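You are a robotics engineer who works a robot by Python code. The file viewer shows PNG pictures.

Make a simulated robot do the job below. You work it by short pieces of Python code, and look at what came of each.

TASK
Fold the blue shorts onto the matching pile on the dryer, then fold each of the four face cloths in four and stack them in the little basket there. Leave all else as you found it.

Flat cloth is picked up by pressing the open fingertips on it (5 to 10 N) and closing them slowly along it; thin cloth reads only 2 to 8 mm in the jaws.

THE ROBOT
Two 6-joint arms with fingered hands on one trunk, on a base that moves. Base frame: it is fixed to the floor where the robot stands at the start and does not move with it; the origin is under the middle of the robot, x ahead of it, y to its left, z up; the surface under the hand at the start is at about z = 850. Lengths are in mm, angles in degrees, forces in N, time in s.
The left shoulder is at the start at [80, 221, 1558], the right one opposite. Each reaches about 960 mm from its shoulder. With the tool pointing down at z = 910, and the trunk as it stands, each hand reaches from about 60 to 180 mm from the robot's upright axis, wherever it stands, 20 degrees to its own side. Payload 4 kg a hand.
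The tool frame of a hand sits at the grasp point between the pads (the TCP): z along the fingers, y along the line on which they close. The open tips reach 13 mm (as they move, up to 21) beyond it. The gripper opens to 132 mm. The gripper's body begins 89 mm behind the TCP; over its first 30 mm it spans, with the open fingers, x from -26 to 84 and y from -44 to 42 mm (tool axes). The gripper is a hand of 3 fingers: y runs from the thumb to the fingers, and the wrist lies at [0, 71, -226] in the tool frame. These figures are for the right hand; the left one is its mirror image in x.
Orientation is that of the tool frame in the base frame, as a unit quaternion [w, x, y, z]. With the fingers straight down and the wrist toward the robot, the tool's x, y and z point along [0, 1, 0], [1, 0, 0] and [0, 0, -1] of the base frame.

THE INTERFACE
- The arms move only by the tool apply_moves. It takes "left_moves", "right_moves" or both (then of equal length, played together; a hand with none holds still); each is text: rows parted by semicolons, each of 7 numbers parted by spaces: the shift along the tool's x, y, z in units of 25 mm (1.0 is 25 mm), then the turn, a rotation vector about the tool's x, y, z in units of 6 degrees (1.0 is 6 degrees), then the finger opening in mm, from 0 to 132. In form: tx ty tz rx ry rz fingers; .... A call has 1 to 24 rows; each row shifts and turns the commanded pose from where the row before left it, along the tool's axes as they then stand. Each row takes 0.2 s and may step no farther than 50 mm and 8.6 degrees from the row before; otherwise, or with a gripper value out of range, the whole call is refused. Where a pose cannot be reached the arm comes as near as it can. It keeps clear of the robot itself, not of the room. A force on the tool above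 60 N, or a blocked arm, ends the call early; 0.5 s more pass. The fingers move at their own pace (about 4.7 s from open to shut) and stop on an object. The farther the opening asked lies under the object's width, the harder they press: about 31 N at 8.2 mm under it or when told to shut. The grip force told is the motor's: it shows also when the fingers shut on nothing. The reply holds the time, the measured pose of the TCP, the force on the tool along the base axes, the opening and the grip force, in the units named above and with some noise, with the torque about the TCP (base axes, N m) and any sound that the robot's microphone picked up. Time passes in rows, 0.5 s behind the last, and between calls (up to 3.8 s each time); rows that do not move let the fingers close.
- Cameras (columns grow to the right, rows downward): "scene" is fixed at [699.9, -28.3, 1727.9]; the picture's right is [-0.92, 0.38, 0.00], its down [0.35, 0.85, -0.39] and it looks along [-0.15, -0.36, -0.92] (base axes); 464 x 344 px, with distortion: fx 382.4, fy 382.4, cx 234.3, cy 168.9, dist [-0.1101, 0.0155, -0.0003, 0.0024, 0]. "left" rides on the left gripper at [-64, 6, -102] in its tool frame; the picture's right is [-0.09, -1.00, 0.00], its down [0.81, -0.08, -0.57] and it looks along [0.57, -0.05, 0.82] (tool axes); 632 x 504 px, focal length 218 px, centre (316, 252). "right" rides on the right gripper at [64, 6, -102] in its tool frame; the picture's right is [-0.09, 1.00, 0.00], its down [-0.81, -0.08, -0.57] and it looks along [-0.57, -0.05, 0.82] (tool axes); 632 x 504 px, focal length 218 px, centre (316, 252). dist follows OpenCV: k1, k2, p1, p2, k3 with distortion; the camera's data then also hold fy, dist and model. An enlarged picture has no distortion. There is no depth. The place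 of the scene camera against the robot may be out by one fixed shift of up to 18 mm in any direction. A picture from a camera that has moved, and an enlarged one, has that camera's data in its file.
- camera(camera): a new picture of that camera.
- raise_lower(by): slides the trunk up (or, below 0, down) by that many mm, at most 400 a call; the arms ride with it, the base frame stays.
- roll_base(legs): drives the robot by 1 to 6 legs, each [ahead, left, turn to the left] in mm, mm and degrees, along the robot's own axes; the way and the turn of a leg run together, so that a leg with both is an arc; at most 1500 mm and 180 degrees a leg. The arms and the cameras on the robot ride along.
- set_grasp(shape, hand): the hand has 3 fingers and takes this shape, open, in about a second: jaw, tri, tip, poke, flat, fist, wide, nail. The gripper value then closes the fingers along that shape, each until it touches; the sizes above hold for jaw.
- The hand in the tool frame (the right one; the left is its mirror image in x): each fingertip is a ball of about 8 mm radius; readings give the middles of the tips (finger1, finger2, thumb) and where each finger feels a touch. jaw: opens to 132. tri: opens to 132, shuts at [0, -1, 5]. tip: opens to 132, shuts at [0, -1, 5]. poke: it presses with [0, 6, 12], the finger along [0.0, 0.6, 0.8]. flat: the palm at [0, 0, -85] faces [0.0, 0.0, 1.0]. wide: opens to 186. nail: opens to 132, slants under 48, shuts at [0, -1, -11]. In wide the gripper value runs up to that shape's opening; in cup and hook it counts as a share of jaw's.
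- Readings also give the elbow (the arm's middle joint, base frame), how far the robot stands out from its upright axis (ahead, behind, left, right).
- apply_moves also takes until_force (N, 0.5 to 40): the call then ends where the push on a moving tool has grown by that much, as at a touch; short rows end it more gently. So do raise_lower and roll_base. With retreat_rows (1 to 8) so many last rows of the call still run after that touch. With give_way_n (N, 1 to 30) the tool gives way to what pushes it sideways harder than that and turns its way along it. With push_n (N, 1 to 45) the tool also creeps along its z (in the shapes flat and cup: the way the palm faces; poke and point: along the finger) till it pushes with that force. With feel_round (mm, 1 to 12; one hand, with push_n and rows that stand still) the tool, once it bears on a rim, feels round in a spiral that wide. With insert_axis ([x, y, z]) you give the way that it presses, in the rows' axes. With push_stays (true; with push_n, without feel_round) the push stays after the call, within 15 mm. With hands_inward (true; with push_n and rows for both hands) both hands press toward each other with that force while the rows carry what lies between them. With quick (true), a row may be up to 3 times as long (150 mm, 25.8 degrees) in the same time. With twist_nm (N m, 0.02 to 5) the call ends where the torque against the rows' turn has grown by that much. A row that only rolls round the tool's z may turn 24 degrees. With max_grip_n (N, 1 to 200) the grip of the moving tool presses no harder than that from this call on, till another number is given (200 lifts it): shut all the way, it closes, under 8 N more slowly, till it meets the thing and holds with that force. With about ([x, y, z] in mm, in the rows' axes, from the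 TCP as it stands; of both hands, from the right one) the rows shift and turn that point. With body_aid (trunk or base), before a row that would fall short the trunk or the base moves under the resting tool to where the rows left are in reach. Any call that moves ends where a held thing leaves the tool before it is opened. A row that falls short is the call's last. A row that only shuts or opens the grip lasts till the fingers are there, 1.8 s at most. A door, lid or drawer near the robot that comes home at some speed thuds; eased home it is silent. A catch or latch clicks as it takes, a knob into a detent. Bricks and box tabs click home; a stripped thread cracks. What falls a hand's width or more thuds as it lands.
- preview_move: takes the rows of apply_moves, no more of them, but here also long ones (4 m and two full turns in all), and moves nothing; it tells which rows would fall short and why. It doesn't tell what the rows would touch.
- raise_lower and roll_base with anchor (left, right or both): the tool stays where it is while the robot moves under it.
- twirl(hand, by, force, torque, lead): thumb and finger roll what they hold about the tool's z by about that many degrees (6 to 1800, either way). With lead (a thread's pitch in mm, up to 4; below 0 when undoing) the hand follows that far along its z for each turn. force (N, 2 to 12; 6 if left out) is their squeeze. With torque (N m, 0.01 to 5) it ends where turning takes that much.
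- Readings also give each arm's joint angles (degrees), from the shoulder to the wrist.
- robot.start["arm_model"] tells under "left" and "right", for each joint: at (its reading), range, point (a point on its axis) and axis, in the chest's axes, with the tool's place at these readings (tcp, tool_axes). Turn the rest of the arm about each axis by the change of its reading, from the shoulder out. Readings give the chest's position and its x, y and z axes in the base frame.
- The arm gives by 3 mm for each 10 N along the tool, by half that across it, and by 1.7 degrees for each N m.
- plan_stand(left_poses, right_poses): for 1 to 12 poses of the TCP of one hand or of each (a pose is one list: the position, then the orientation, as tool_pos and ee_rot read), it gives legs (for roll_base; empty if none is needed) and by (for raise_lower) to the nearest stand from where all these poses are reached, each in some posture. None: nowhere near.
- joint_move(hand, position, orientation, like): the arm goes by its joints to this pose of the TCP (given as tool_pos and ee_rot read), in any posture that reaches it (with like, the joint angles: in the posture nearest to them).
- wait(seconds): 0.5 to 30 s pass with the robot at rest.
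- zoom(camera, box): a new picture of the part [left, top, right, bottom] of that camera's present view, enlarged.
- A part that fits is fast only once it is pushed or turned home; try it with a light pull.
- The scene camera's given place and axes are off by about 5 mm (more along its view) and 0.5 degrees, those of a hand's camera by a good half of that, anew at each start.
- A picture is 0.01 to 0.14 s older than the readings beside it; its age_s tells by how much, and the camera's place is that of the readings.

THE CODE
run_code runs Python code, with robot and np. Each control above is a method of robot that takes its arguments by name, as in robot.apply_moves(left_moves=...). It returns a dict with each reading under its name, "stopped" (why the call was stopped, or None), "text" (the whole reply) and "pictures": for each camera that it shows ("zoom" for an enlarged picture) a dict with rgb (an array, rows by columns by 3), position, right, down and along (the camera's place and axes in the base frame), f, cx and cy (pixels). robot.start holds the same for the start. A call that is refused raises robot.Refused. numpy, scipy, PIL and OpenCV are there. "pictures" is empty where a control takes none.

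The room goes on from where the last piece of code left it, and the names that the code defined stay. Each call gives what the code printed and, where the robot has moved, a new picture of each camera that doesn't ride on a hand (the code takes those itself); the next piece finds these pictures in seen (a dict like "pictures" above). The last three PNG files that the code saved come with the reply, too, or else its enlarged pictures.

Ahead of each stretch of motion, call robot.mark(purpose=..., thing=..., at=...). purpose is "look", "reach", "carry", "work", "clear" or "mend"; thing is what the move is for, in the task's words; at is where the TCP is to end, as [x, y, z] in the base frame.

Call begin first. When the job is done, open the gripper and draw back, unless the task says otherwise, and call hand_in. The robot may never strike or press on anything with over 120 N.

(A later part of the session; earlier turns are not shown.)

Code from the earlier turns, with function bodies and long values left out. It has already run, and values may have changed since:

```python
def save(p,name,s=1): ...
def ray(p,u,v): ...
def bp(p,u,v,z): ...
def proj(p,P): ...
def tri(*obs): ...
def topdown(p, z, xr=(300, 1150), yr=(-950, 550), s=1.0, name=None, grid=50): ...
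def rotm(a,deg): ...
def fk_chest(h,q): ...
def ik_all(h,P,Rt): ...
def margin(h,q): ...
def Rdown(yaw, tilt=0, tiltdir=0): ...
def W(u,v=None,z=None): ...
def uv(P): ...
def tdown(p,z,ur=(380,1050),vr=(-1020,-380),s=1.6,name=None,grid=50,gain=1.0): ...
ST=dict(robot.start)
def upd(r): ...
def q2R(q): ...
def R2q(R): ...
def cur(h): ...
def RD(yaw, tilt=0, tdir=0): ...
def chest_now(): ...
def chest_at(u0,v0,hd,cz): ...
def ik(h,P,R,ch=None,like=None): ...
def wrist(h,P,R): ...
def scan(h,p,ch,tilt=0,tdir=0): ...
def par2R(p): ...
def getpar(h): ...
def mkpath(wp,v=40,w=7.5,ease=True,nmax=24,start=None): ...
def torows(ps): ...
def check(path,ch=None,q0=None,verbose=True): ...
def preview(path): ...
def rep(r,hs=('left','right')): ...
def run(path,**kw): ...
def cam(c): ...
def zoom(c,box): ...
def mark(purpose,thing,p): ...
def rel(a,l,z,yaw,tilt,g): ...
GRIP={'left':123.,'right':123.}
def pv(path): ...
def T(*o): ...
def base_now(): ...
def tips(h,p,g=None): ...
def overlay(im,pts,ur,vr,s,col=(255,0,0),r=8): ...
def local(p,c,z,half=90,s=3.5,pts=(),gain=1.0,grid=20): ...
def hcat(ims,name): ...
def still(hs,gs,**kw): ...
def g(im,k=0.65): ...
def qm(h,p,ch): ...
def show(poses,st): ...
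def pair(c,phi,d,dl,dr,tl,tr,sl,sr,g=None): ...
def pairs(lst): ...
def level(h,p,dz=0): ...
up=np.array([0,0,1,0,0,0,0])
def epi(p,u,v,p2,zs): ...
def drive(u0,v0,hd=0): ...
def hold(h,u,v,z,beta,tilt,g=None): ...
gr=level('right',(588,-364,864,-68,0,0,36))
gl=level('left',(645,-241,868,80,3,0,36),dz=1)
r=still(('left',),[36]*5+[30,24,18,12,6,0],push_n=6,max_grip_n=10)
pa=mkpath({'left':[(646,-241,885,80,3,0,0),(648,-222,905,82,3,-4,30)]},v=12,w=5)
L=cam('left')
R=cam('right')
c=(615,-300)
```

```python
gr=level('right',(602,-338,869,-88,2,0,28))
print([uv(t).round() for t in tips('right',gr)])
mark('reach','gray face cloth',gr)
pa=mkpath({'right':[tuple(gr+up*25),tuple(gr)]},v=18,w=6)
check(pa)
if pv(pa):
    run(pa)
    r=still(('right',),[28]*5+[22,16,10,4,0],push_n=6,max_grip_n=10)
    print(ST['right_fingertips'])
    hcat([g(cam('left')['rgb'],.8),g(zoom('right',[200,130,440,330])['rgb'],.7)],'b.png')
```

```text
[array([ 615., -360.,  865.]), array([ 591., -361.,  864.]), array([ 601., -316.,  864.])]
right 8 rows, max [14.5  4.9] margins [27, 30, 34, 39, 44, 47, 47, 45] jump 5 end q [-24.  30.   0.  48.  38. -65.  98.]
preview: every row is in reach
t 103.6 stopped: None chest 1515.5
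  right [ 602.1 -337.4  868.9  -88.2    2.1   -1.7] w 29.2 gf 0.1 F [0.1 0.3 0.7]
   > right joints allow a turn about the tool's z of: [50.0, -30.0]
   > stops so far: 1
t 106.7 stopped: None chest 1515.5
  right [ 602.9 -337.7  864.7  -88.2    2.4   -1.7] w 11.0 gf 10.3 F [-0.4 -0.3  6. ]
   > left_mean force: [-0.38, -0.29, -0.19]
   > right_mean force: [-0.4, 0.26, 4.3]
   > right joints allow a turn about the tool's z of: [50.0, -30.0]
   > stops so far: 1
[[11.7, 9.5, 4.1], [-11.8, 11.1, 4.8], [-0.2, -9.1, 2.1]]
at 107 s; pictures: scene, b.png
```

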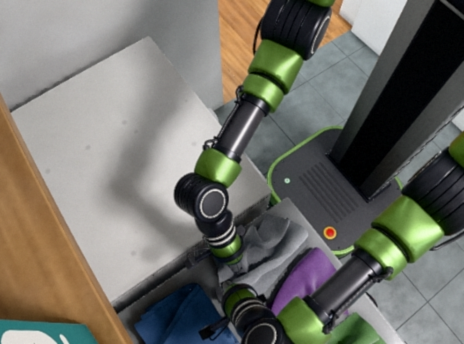

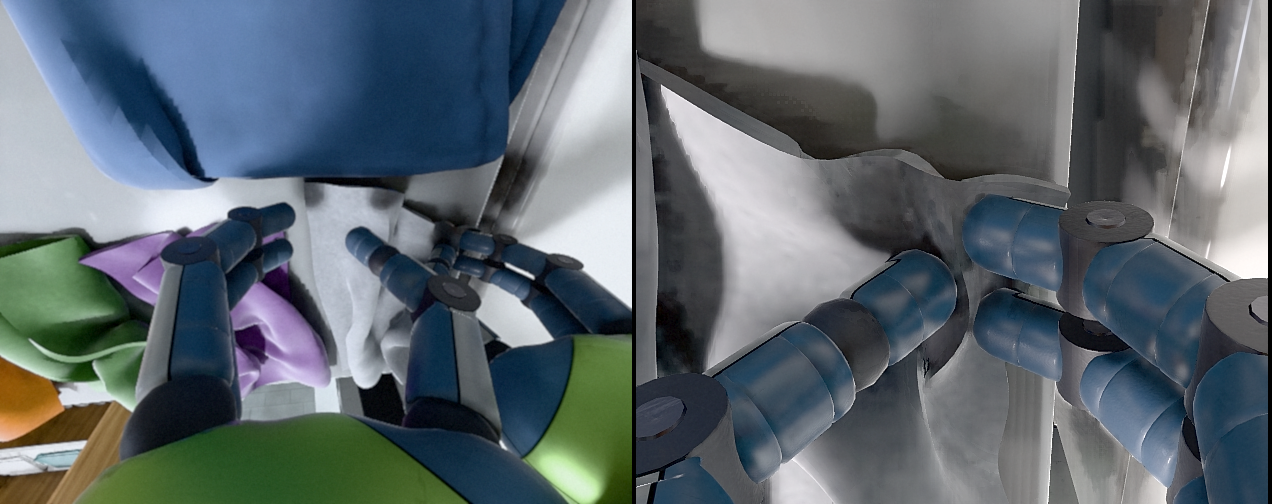

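```python
mark('work','gray face cloth',(625,-400,890))
pa=mkpath({'right':[(605,-342,880,-88,2,0),(628,-405,892,-88,4,8)]},v=12,w=4)
check(pa); run(pa); print(ST['right_fingertips'])
L=cam('left');R=cam('right')
hcat([g(L['rgb'],.8),g(R['rgb'],.7)],'b.png')
c=(615,-290)
hcat([local(L,c,853,half=110,s=3,gain=1.2),local(R,c,853,half=110,s=3,gain=1.4)],'a.png')
```

```text
right 10 rows, max [10.4  1.7] margins [45, 47, 46, 45, 44, 43, 43, 42, 41, 41] jump 2 end q [-12.  26.   0.  56.  49. -73.  87.]
t 109.2 stopped: None chest 1515.5
  right [ 627.7 -405.6  890.1  -88.     3.9    7.7] w 9.6 gf 10.0 F [-0.5  0.2  0.3]
   > right joints allow a turn about the tool's z of: [60.0, -60.0]
   > stops so far: 1
[[11.5, 8.6, 3.8], [-11.9, 10.4, 3.7], [-0.2, -9.1, 2.1]]
at 109 s; pictures: scene, b.png, a.png
```

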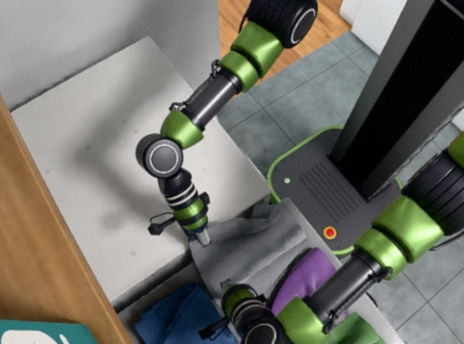

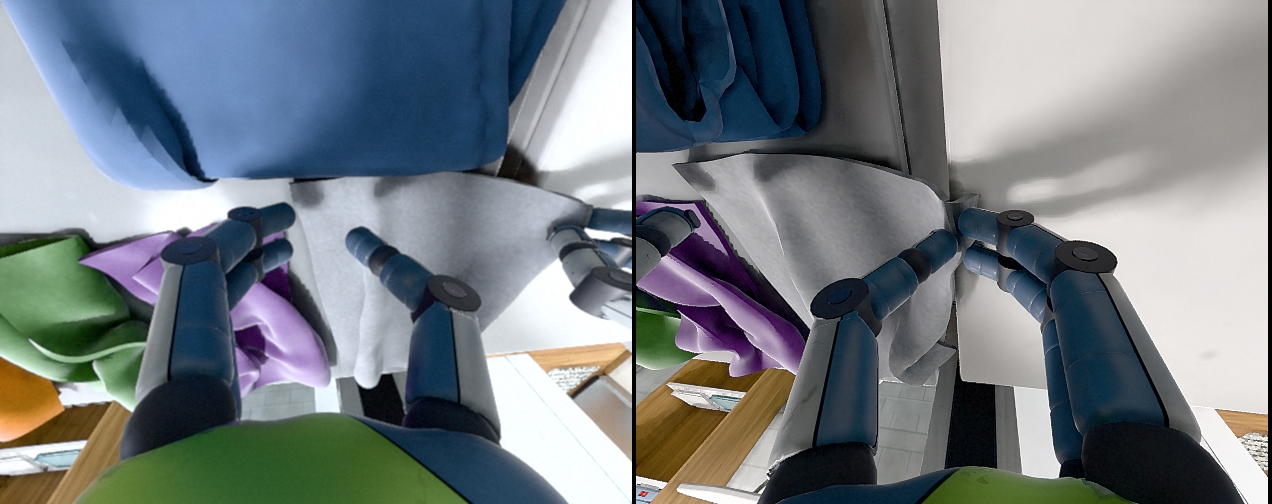

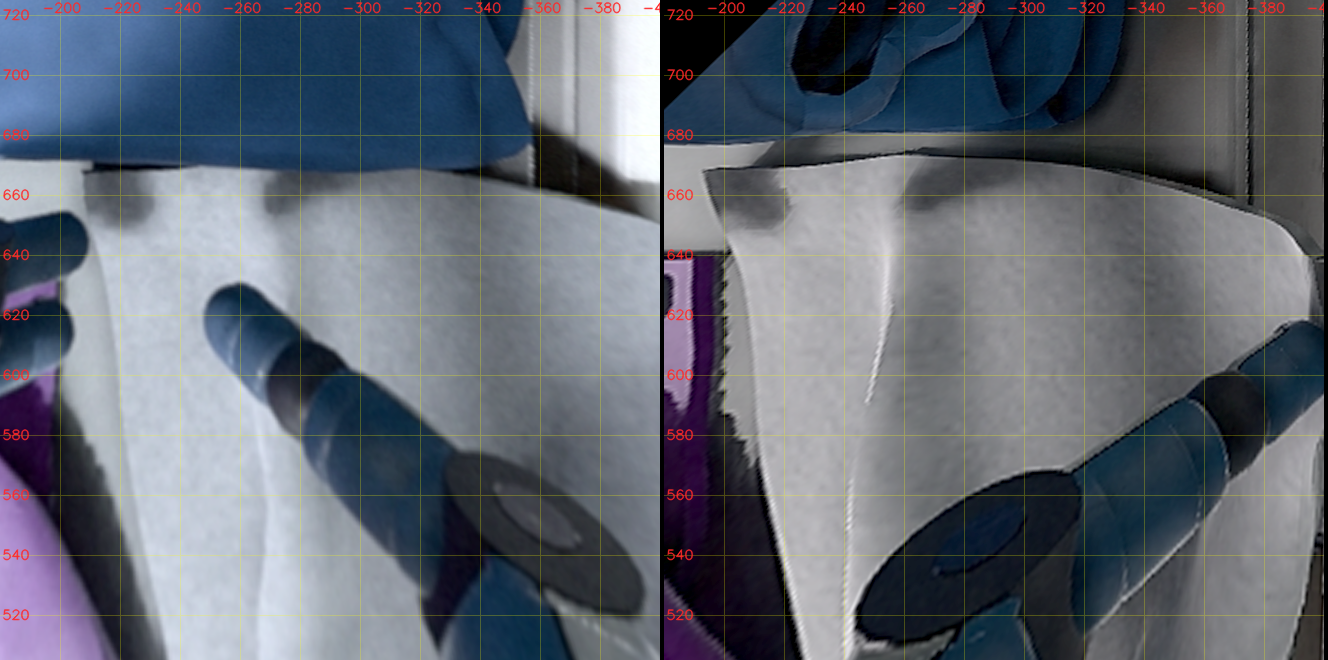

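```python
gl=level('left',(648,-242,869,92,2,0,31))
print([uv(t).round() for t in tips('left',gl)])
mark('reach','gray face cloth',gl)
pa=mkpath({'left':[tuple(gl+up*18),tuple(gl)],'right':[(629,-398,888),(630,-391,885)]},v=14,w=6)
check(pa)
if pv(pa):
    run(pa)
    r=still(('left',),[31]*5+[25,18,11,4,0],push_n=6,max_grip_n=10)
    print(ST['left_fingertips'],ST['right_fingertips'])
    hcat([g(zoom('left',[200,130,440,330])['rgb'],.7),g(cam('right')['rgb'],.8)],'b.png')
```

```text
[array([ 635., -219.,  864.]), array([ 659., -218.,  865.]), array([ 649., -265.,  864.])]
left 6 rows, max [11.2  4.8] margins [25, 28, 32, 34, 36, 37] jump 5 end q [ -0.  29.   0.  49.  39. -78.  83.]
right 6 rows, max [5.1 0. ] margins [41, 42, 42, 43, 43, 44] jump 2 end q [-14.  27.   0.  52.  49. -71.  87.]
preview: every row is in reach
t 110.8 stopped: None chest 1515.5
  left [ 647.8 -241.8  869.4   92.1    1.8    1.9] w 31.4 gf 0.1 F [ 0.3 -0.5 -0.3]
  right [ 629.9 -390.9  884.4  -88.     4.     7.9] w 9.6 gf 9.9 F [-0.  -0.5  0.4]
   > left joints allow a turn about the tool's z of: [40.0, -70.0]
   > right joints allow a turn about the tool's z of: [60.0, -50.0]
   > stops so far: 1
t 114.1 stopped: None chest 1515.6
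  left [ 648.5 -241.9  864.7   91.9    1.9    2. ] w 10.8 gf 9.8 F [-0.8  0.5  6.6]
   > left_mean force: [-0.44, -0.2, 4.48]
   > right_mean force: [-0.05, -0.38, 0.49]
   > left joints allow a turn about the tool's z of: [40.0, -70.0]
   > stops so far: 1
[[-12.0, 9.4, 4.6], [12.3, 8.7, 3.0], [0.1, -9.7, 1.3]] [[11.5, 8.6, 3.8], [-11.9, 10.4, 3.7], [-0.2, -9.1, 2.1]]
at 114 s; pictures: scene, b.png
```

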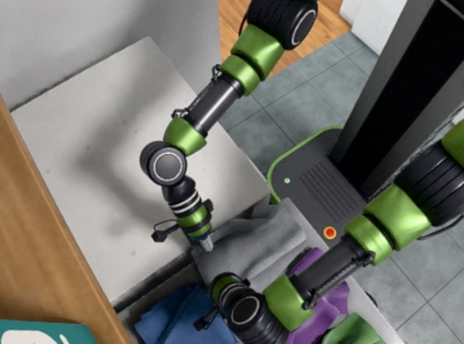

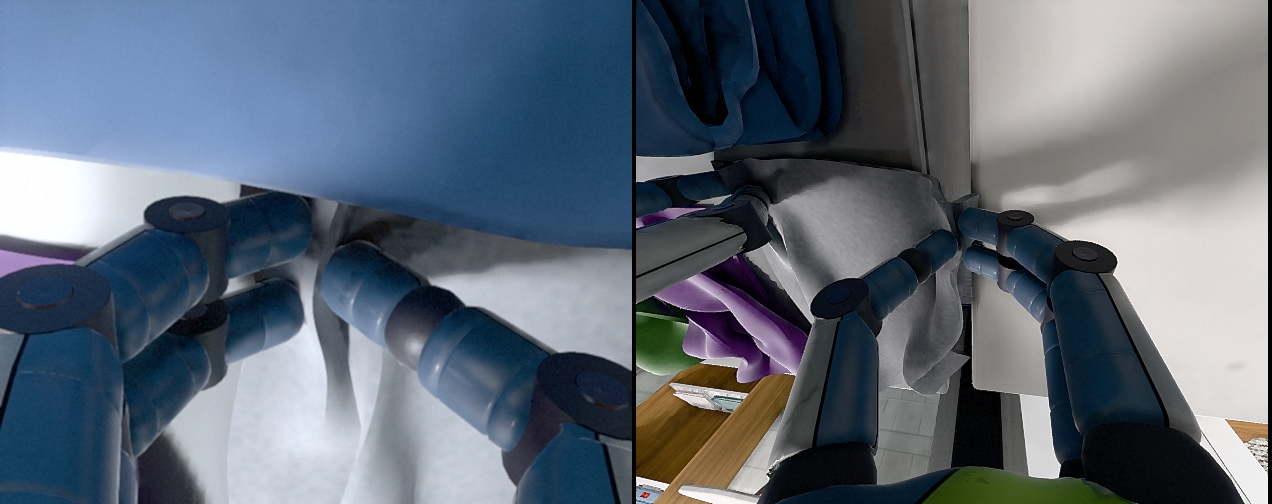

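```python
def hp(h,u,v,z,yaw,tilt,tdir,g=None):
    s=1 if h=='left' else -1
    return (u,v,z,s*yaw,tilt*np.cos(np.radians(tdir)),s*tilt*np.sin(np.radians(tdir)),g)
def two(u,vc,z,d,yaw,tilt,tdir,g=None,du=0,dyaw=0):
    return hp('left',u+du,vc+d/2,z,yaw+dyaw,tilt,tdir,g),hp('right',u-du,vc-d/2,z,yaw-dyaw,tilt,tdir,g)
mark('carry','gray face cloth',(560,-470,1120))
pa=mkpath(pairs([two(630,-325,905,152,88,10,-40,du=7),two(600,-360,1000,157,68,40,-42,du=2),two(540,-403,1122,160,45,66,-45)]),v=25,w=6)
check(pa)
if pv(pa):
    run(pa); print(ST['left_fingertips'],ST['right_fingertips'])
    L=cam('left');R=cam('right')
    hcat([g(L['rgb'],.8),g(R['rgb'],.7)],'b.png')
```

```text
left 17 rows, max [23.6  5.7] margins [36, 32, 29, 27, 25, 23, 22, 21, 20, 19, 18, 16, 15, 14, 14, 13, 13] jump 7 end q [   8.   -3.    0.  112.   74. -101.   32.]
right 17 rows, max [23.5  5.7] margins [43, 43, 42, 40, 39, 37, 35, 33, 31, 28, 26, 23, 20, 18, 15, 13, 12] jump 6 end q [  10.   -4.    0.  112.   75. -102.   32.]
preview: every row is in reach
t 118.6 stopped: None chest 1515.5
  left [ 538.7 -322.6 1118.9   44.9   46.5  -46.8] w 8.0 gf 9.7 F [ 0.  -0.4 -3.1]
  right [ 540.9 -483.6 1122.8  -45.    46.2   46.9] w 8.0 gf 9.6 F [-1.1 -0.  -0.5]
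   > left joints allow a turn about the tool's z of: [200.0, -130.0]
   > right joints allow a turn about the tool's z of: [130.0, -200.0]
   > stops so far: 1
[[-11.5, 8.2, 3.8], [11.4, 8.0, 2.8], [0.1, -9.2, 2.4]] [[11.9, 8.9, 3.0], [-12.4, 9.0, 3.7], [-0.2, -9.1, 2.1]]
at 119 s; pictures: scene, b.png
```

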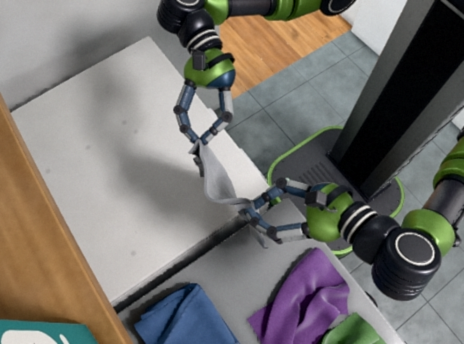

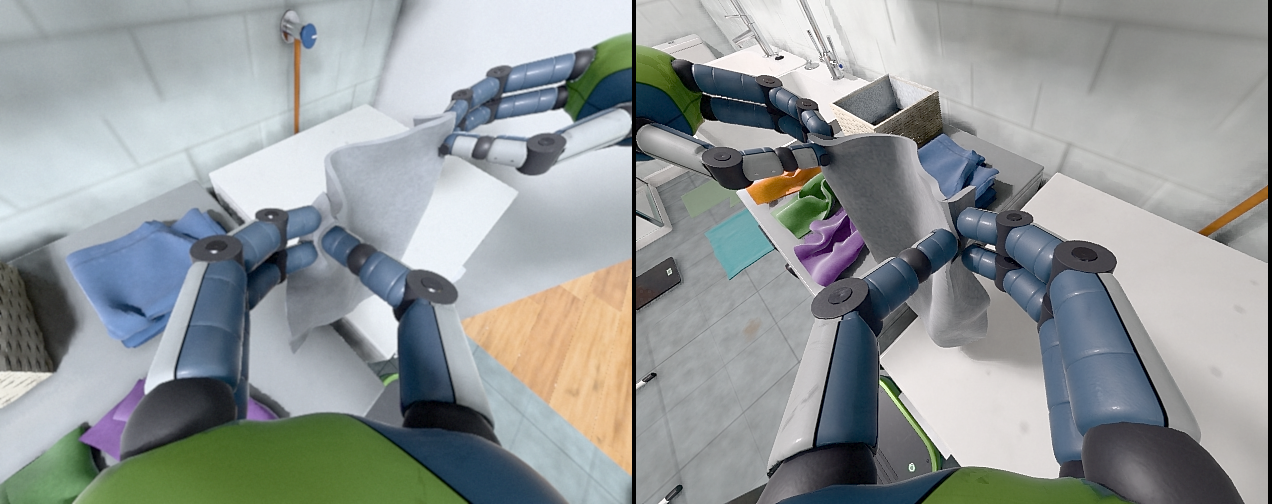

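```python
r=drive(22,-560)
vc=(getpar('left')[1]+getpar('right')[1])/2
pa=mkpath(pairs([two(470,vc,1120,180,45,68,-46)]),v=20,w=6)
check(pa)
if pv(pa):
    run(pa); print(ST['left_fingertips'],ST['right_fingertips'])
    L=cam('left');R=cam('right');S=zoom('scene',[130,40,330,200])
    hcat([g(zoom('left',[230,80,550,400])['rgb'],.9),g(zoom('right',[100,80,420,400])['rgb'],.7)],'b.png'); save(S,'c.png',2)
```

```text
t 123.6 stopped: None chest 1515.5
  left [ 539.6 -483.8 1119.1   44.6   46.4  -46.9] w 8.0 gf 10.4 F [ 0.6 -0.  -3. ]
  right [ 541.2 -644.6 1122.3  -45.3   46.4   46.8] w 8.0 gf 9.9 F [-1.4  0.  -0.1]
   > stops so far: 1
base [  18.  -559.8    0. ]
left 6 rows, max [16.7  0.5] margins [13, 12, 11, 10, 10, 9] jump 2 end q [  13.  -14.    0.  120.   77. -105.   28.]
right 6 rows, max [17.1  0.5] margins [12, 11, 11, 10, 9, 8] jump 3 end q [  14.  -14.    0.  120.   78. -106.   28.]
preview: every row is in reach
t 125.4 stopped: None chest 1515.5
  left [ 470.1 -472.3 1119.5   45.2   47.3  -48.9] w 8.0 gf 9.6 F [ 0.7 -0.8 -1.7]
  right [ 470.1 -652.6 1120.2  -44.7   47.1   49.1] w 7.8 gf 9.9 F [-1.  -0.1 -0.2]
   > left joints allow a turn about the tool's z of: [200.0, -140.0]
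   > right joints allow a turn about the tool's z of: [140.0, -190.0]
   > stops so far: 1
[[-11.5, 8.2, 3.8], [11.4, 8.0, 2.8], [0.1, -9.2, 2.4]] [[11.9, 8.9, 3.0], [-12.4, 9.0, 3.7], [-0.2, -9.1, 2.1]]
at 125 s; pictures: scene, b.png, c.png
```

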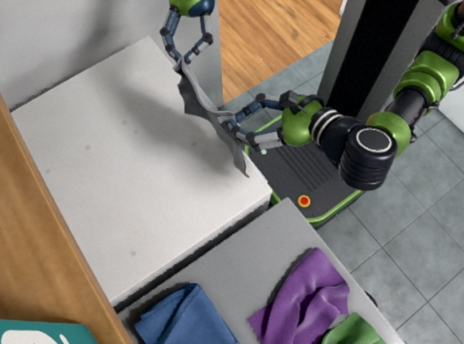

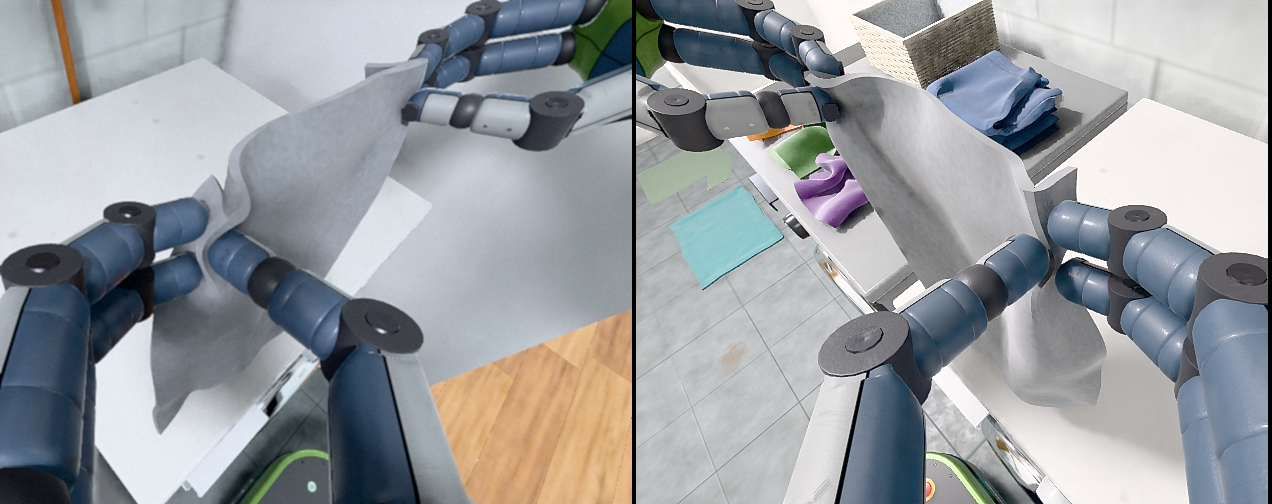

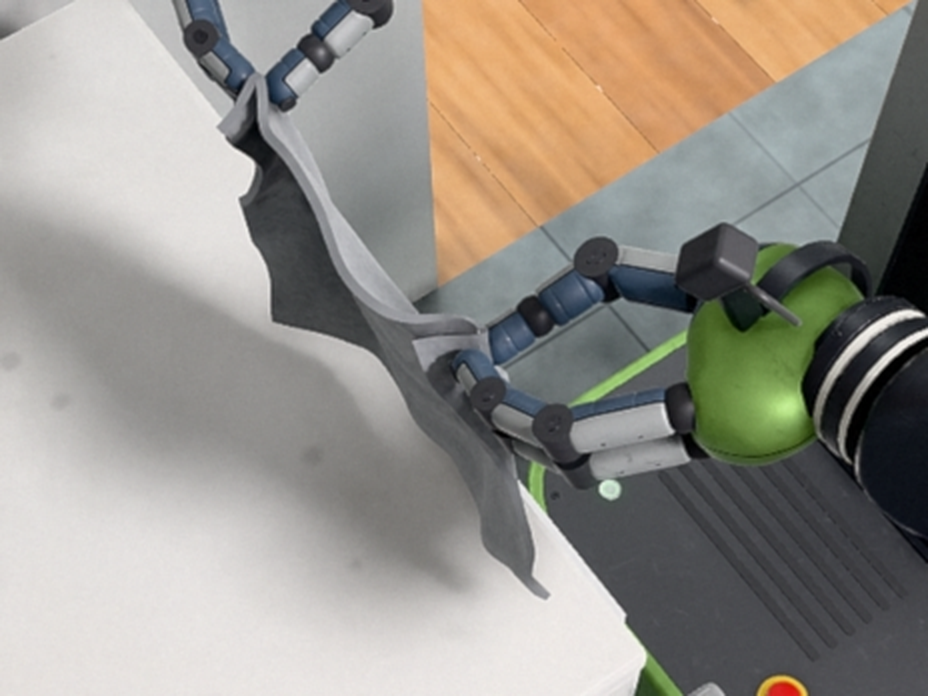

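```python
a=zoom('left',[230,80,550,400]); b=zoom('right',[100,80,420,400])
print('BL',T((a,161,433),(S,548/2,597/2)))
print('BR',T((b,457,405),(S,272/2,321/2)))
```

```text
BL (array([ 453.6, -442.4,  896.2]), [5.0, 5.0])
BR (array([ 481.3, -674.2,  899.2]), [1.6, 1.6])
at 128 s; pictures: 201_zoom.png, 202_zoom.png
```

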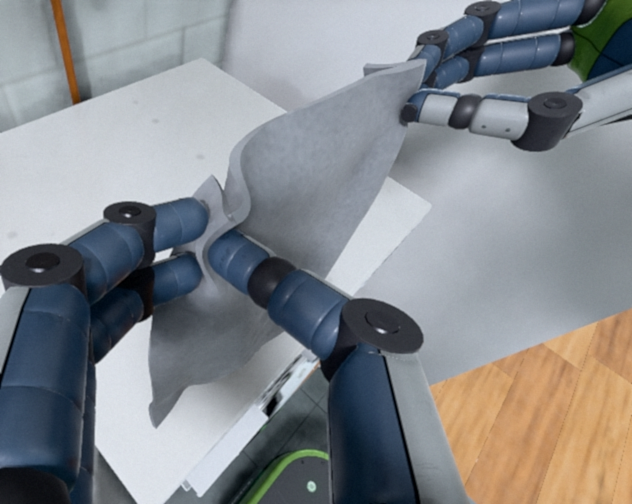

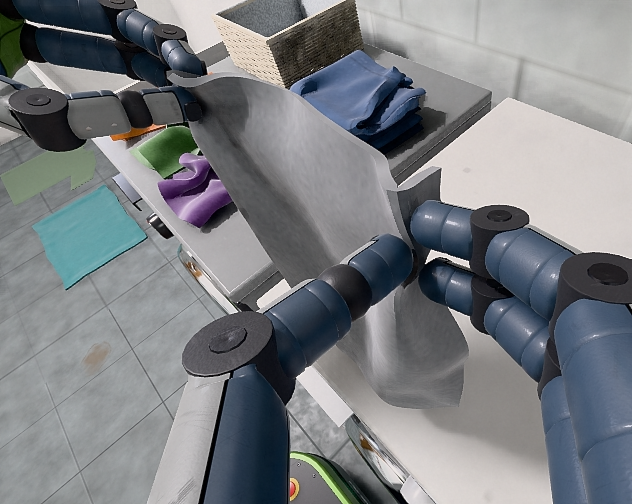

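```python
mark('work','gray face cloth',(565,-470,880))
VC=-562; d=184
pa=mkpath(pairs([two(478,VC,1078,d,45,67,-46),two(560,VC,1058,d,46,64,-46),two(645,VC,1003,d,44,62,-46),two(695,VC,952,d,36,60,-47)]),v=18,w=6)
check(pa)
if pv(pa):
    run(pa)
    L=cam('left');R=cam('right');S=zoom('scene',[100,70,300,260])
    hcat([g(L['rgb'],.9),g(R['rgb'],.7)],'b.png')
    kw=dict(ur=(470,770),vr=(-730,-400),s=1.8,grid=25)
    hcat([tdown(p,853,**kw) for p in (S,L,R)],'a.png')
```

```text
left 19 rows, max [17.6  2.2] margins [10, 10, 11, 11, 12, 13, 13, 14, 14, 15, 16, 17, 18, 19, 20, 21, 22, 23, 24] jump 7 end q [  6.  27.   0.  48.  62. -91.  -2.]
right 19 rows, max [17.6  2.2] margins [8, 9, 10, 11, 11, 12, 12, 13, 14, 15, 15, 16, 17, 18, 19, 20, 21, 23, 23] jump 7 end q [  7.  27.   0.  48.  62. -91.  -2.]
preview: every row is in reach
t 132.0 stopped: None chest 1515.5
  left [ 695.4 -470.6  952.7   36.1   40.9  -43.7] w 8.0 gf 10.3 F [-0.5 -0.9 -2. ]
  right [ 695.3 -654.1  952.1  -36.3   41.1   43.9] w 6.8 gf 9.9 F [-1.6  1.3 -0.3]
   > left joints allow a turn about the tool's z of: [180.0, -160.0]
   > right joints allow a turn about the tool's z of: [160.0, -180.0]
   > stops so far: 1
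at 132 s; pictures: scene, b.png, a.png
```

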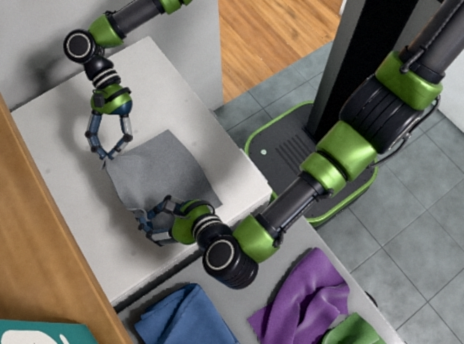

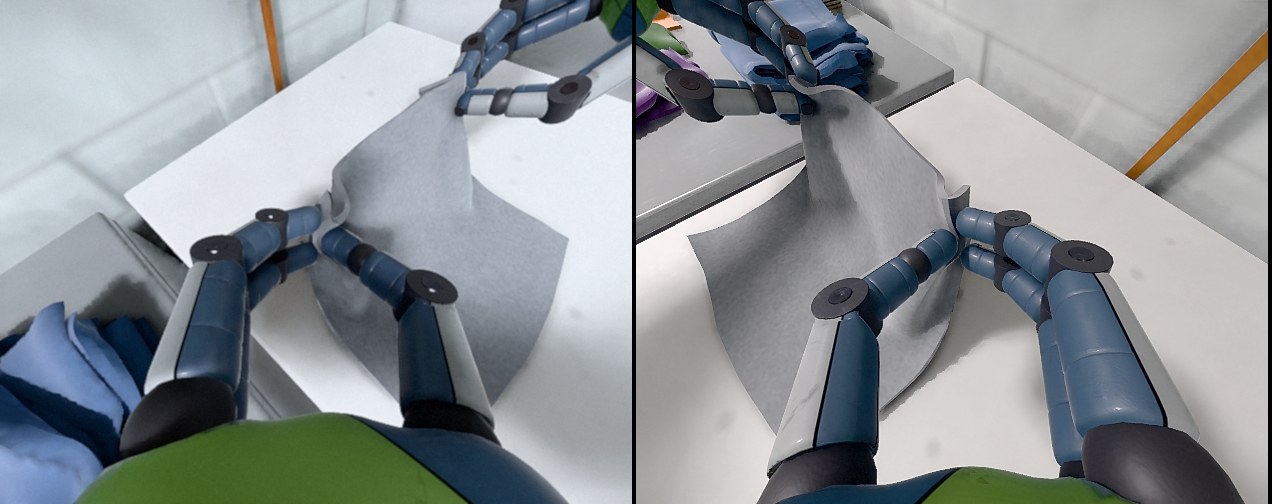

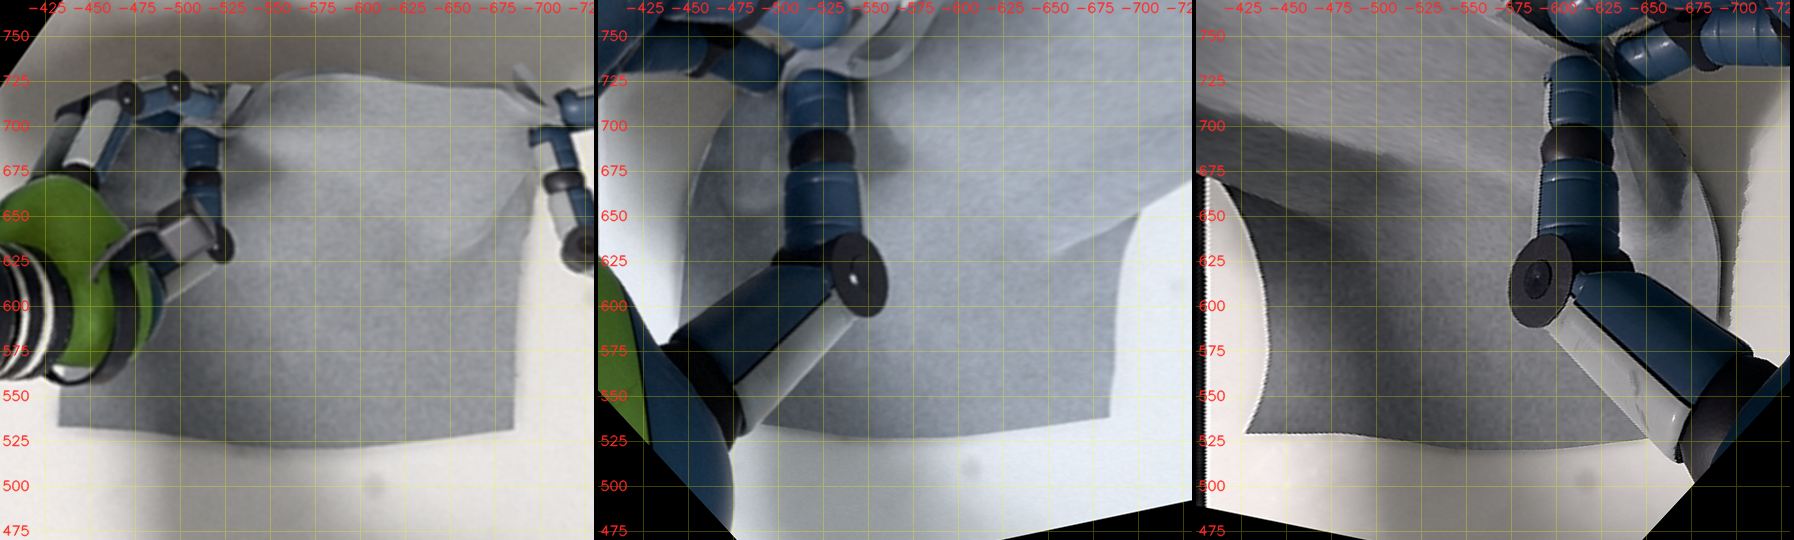

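```python
VC=-561; d=182
pa=mkpath(pairs([two(660,VC,950,d,12,55,-48),two(597,VC,924,d,-25,47,-50),two(551,VC,886,d,-50,41,-52)]),v=14,w=6.5)
check(pa)
if pv(pa):
    run(pa)
    L=cam('left');R=cam('right');S=zoom('scene',[100,70,300,260])
    hcat([g(L['rgb'],.9),g(R['rgb'],.7)],'b.png')
    kw=dict(ur=(470,720),vr=(-730,-400),s=1.8,grid=25)
    hcat([tdown(p,856,**kw) for p in (S,L,R)],'a.png')
```

```text
left 16 rows, max [13.6  6.3] margins [23, 22, 21, 19, 18, 17, 17, 17, 17, 17, 18, 19, 21, 23, 24, 25] jump 5 end q [ -8.   3.   0.  87.   2. -90. -43.]
right 16 rows, max [13.6  6.3] margins [23, 22, 20, 19, 18, 17, 17, 16, 17, 17, 18, 19, 21, 23, 24, 25] jump 5 end q [ -7.   3.   0.  87.   2. -90. -43.]
preview: every row is in reach
t 133.7 stopped: stopped in row 6 (right hand): the held thing left the tool; the commanded pose is now the measured one chest 1515.5
  left [ 655.3 -469.2  948.8    8.8   36.5  -40.7] w 8.0 gf 9.8 F [-0.3 -0.2 -2.5]
  right [ 654.5 -652.6  948.4   -8.6   36.2   40.4] w 0.0 gf 4.7 F [-1.  -0.4  0. ]
   > left joints allow a turn about the tool's z of: [160.0, -170.0]
   > right joints allow a turn about the tool's z of: [170.0, -160.0]
   > stops so far: 1
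   > stopped in row 6 (right hand): the held thing left the tool; the commanded pose is now the measured one
at 134 s; pictures: scene, b.png, a.png
```

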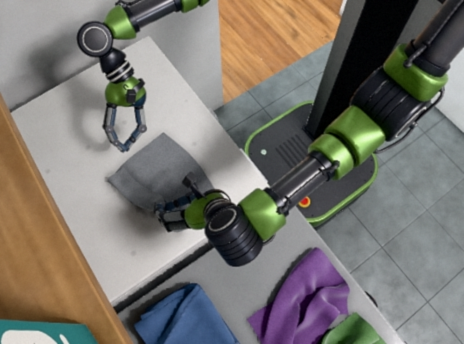

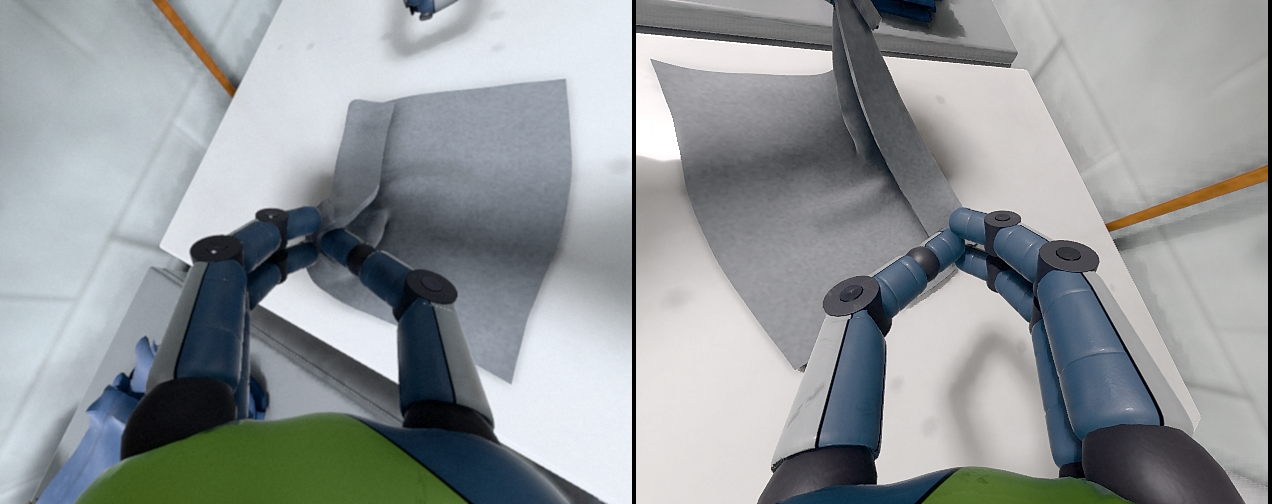

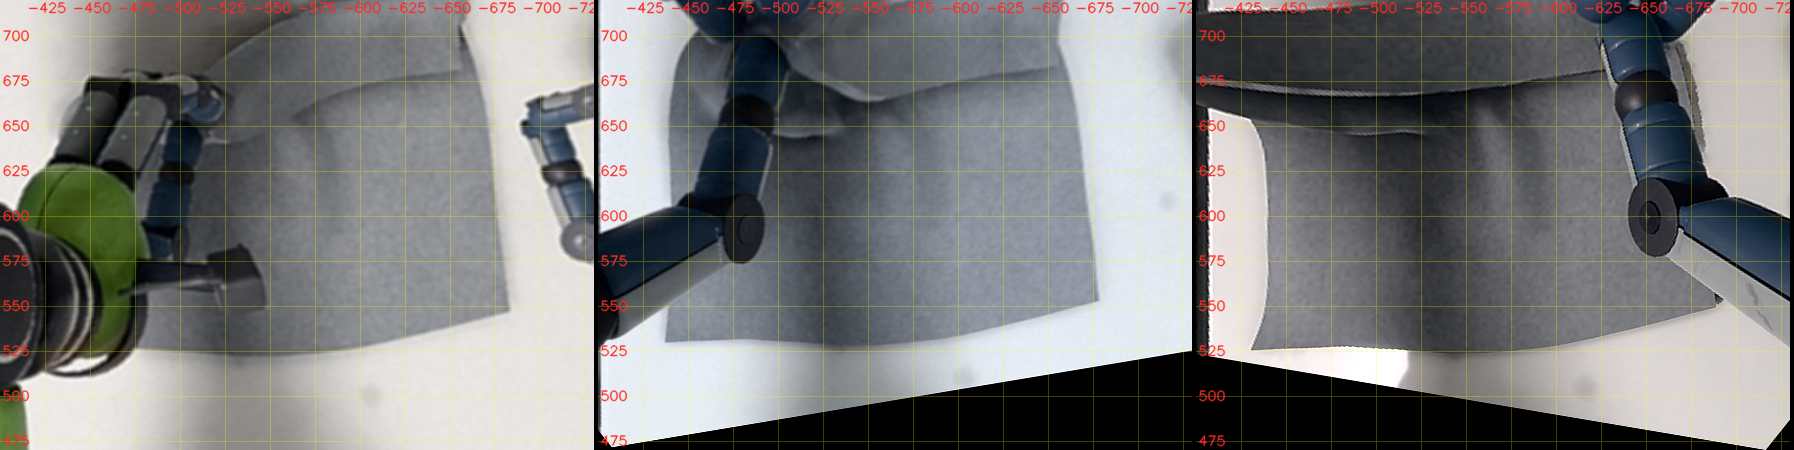

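```python
mark('mend','gray face cloth',(750,-470,880))
GRIP['right']=0
r=robot.raise_lower(by=-75,anchor='both'); rep(r)
pa=mkpath({'left':[hp('left',700,-468,930,45,42,-35),hp('left',750,-467,882,82,24,-15)],
           'right':[hp('right',680,-680,960,45,38,-30,20),hp('right',725,-675,935,85,18,0,40)]},v=16,w=6.5)
check(pa)
if pv(pa):
    run(pa,max_grip_n=15)
    L=cam('left');R=cam('right');S=zoom('scene',[70,70,270,260])
    hcat([g(L['rgb'],.9),g(R['rgb'],.7)],'b.png')
    kw=dict(ur=(500,820),vr=(-730,-400),s=1.8,grid=25)
    hcat([tdown(p,853,**kw) for p in (S,L,R)],'a.png')
```

```text
t 135.5 stopped: None chest 1441.0
  left [ 655.1 -468.8  949.8    8.8   36.5  -40.7] w 8.0 gf 9.7 F [ 0.5  0.1 -2. ]
  right [ 653.7 -652.7  949.3   -8.7   36.3   40.4] w 0.0 gf 3.2 F [-0.9 -0.4 -0.2]
   > stops so far: 1
left 15 rows, max [10.3  5.9] margins [9, 10, 11, 13, 15, 17, 20, 23, 25, 28, 31, 35, 38, 40, 42] jump 6 end q [ -4.  33.   0.  53.  47. -73.  67.]
right 15 rows, max [8.7 6.1] margins [8, 8, 8, 8, 9, 10, 12, 15, 17, 19, 22, 24, 27, 29, 30] jump 7 end q [ -4.  30.   0.  69.  39. -84.  83.]
preview: every row is in reach
t 139.1 stopped: None chest 1441.1
  left [ 749.7 -467.6  881.    81.9   23.2   -6.2] w 7.0 gf 15.1 F [ 0.4  0.2 -0.4]
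  right [ 725.4 -674.7  934.6  -84.8   18.2   -0.2] w 39.6 gf 0.1 F [-0.4  0.2  0.3]
   > left joints allow a turn about the tool's z of: [270.0, -80.0]
   > right joints allow a turn about the tool's z of: [80.0, -270.0]
   > stops so far: 1
at 139 s; pictures: scene, b.png, a.png
```

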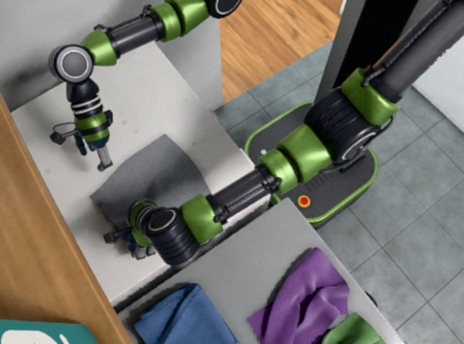

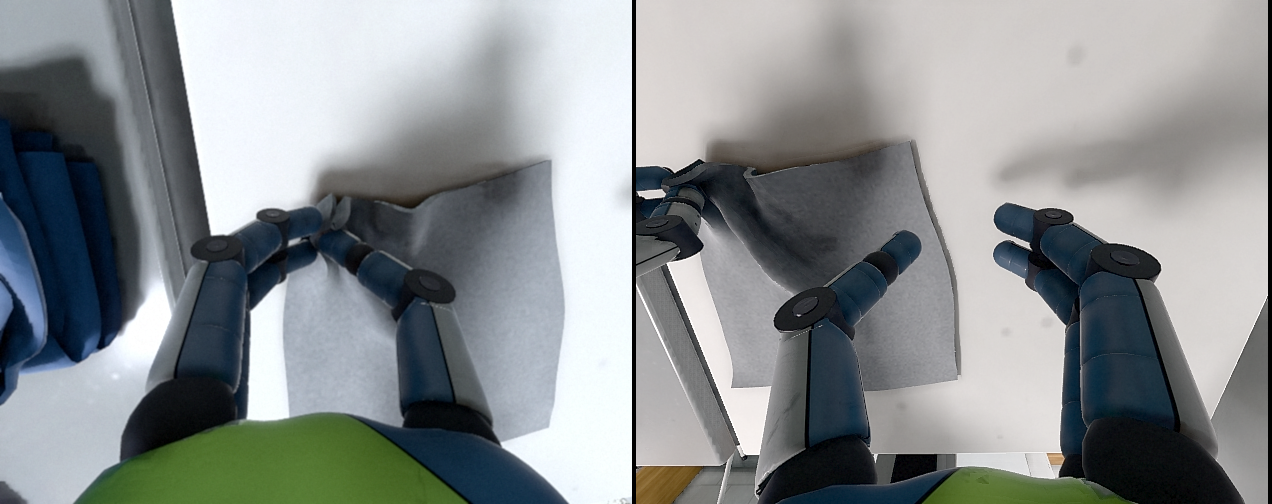

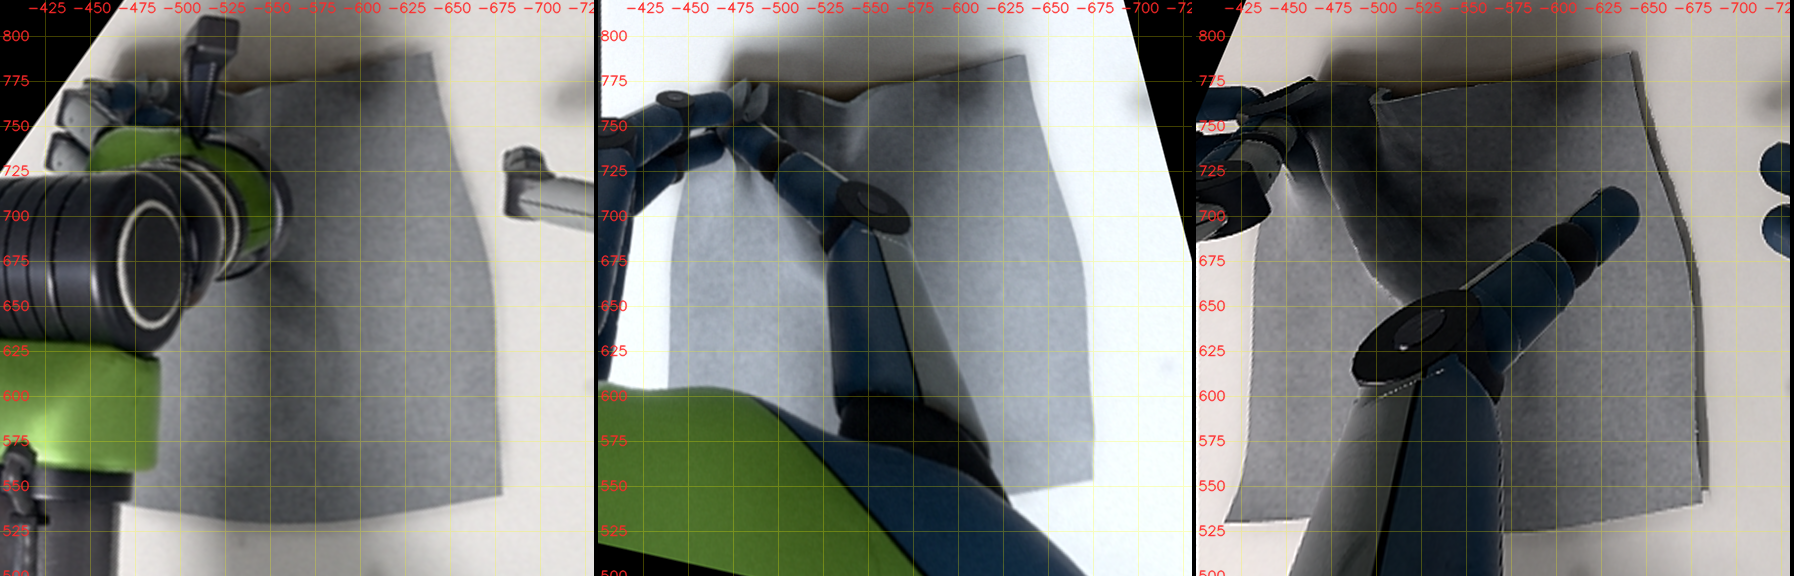

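```python
gr=level('right',(762,-613,871,-86,19,0,42))
print(gr.round(1),[uv(t).round() for t in tips('right',gr)])
pa=mkpath({'right':[tuple(gr+up*22+np.array([-6,-6,0,0,0,0,0])),tuple(gr)]},v=18,w=6)
check(pa)
if pv(pa):
    run(pa)
    r=still(('right',),[42]*4+[35,28,21,14,7,0],push_n=6,max_grip_n=20)
    print(ST['left_fingertips'],ST['right_fingertips'])
    hcat([g(cam('left')['rgb'],.9),g(zoom('right',[200,130,440,330])['rgb'],.7)],'b.png')
```

```text
[ 762.  -613.   871.   -86.    19.2   -3.5   42. ] [array([ 777., -641.,  873.]), array([ 754., -643.,  865.]), array([ 762., -584.,  865.])]
right 8 rows, max [16.4  1. ] margins [31, 33, 36, 39, 43, 46, 41, 39] jump 6 end q [-11.  40.   0.  41.  37. -64.  78.]
preview: every row is in reach
t 141.1 stopped: None chest 1441.1
  right [ 761.8 -613.3  871.   -86.1   18.9   -3.5] w 41.2 gf 0.1 F [-0.5  0.3  0.8]
   > right joints allow a turn about the tool's z of: [70.0, -30.0]
   > stops so far: 1
t 145.9 stopped: None chest 1441.1
  right [ 764.6 -613.5  865.6  -86.    19.    -3.6] w 12.6 gf 19.6 F [-1.3  0.1  6.3]
   > left_mean force: [0.3, 0.17, -0.46]
   > right_mean force: [-0.98, 0.23, 4.28]
   > right joints allow a turn about the tool's z of: [70.0, -20.0]
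   > stops so far: 1
[[-12.6, 6.8, 3.1], [11.7, 7.8, 4.1], [-0.3, -8.4, 2.3]] [[12.1, 9.4, 2.2], [-11.6, 8.0, 2.0], [-0.3, -7.7, 0.3]]
at 146 s; pictures: scene, b.png
```

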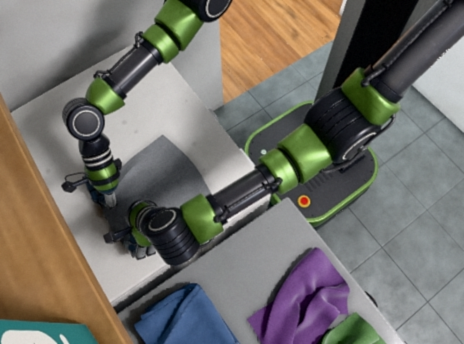

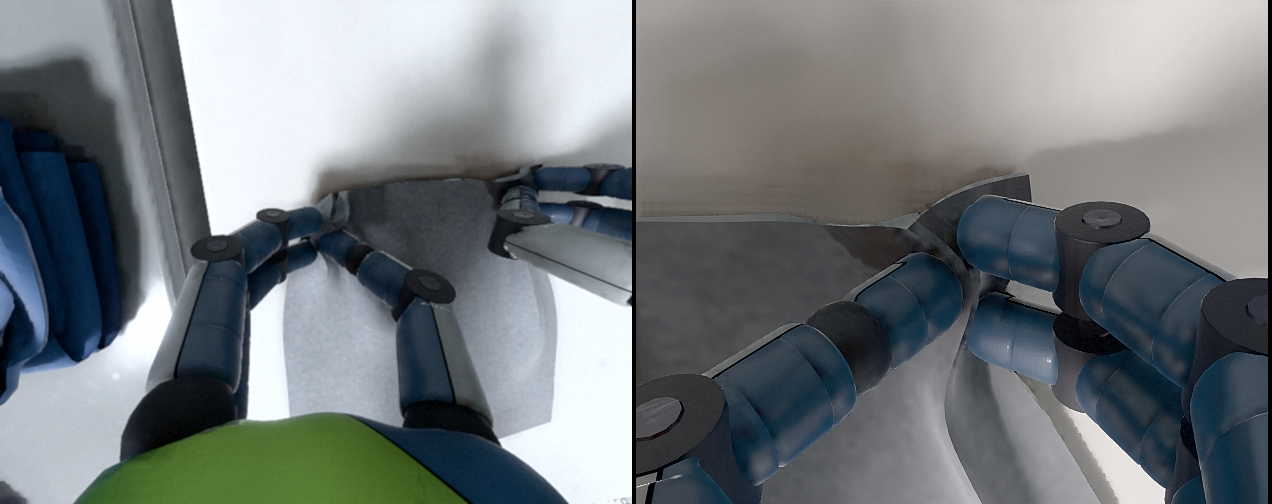

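```python
mark('work','gray face cloth',(555,-470,880))
pa=mkpath({'left':[hp('left',742,-468,895,78,28,-20),hp('left',700,-469,942,45,46,-40),hp('left',650,-469,952,12,58,-44)],
           'right':[hp('right',757,-620,888,80,24,-10),hp('right',712,-630,942,45,46,-40),hp('right',660,-631,952,12,58,-44)]},v=14,w=6.5)
check(pa)
if pv(pa):
    run(pa,max_grip_n=20)
    print(ST['left_fingertips'],ST['right_fingertips'])
    L=cam('left');R=cam('right');S=zoom('scene',[90,70,290,260])
    hcat([g(L['rgb'],.9),g(R['rgb'],.7)],'b.png')
    kw=dict(ur=(480,740),vr=(-730,-400),s=1.8,grid=25)
    hcat([tdown(p,853,**kw) for p in (S,L,R)],'a.png')
```

```text
left 16 rows, max [10.1  6.1] margins [41, 40, 38, 35, 32, 28, 25, 22, 19, 17, 16, 14, 13, 13, 13, 13] jump 6 end q [   4.   14.    0.   85.   45. -102.   -0.]
right 16 rows, max [13.1  6.1] margins [38, 44, 43, 39, 35, 31, 28, 24, 22, 20, 18, 17, 16, 15, 15, 15] jump 6 end q [  1.  15.   0.  83.  45. -99.   1.]
preview: every row is in reach
t 149.7 stopped: None chest 1441.1
  left [ 651.1 -469.6  952.2   12.2   41.7  -40. ] w 6.8 gf 20.0 F [ 0.6  0.3 -1.7]
  right [ 659.3 -630.5  950.3  -12.3   41.7   40.3] w 6.8 gf 19.9 F [-0.8 -0.5 -0.1]
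   > left joints allow a turn about the tool's z of: [170.0, -160.0]
   > right joints allow a turn about the tool's z of: [160.0, -170.0]
   > stops so far: 1
[[-12.6, 6.8, 3.1], [12.1, 6.8, 3.2], [-0.6, -7.1, 2.0]] [[12.3, 6.5, 3.7], [-11.7, 6.7, 2.0], [0.0, -6.9, 1.2]]
at 150 s; pictures: scene, b.png, a.png
```

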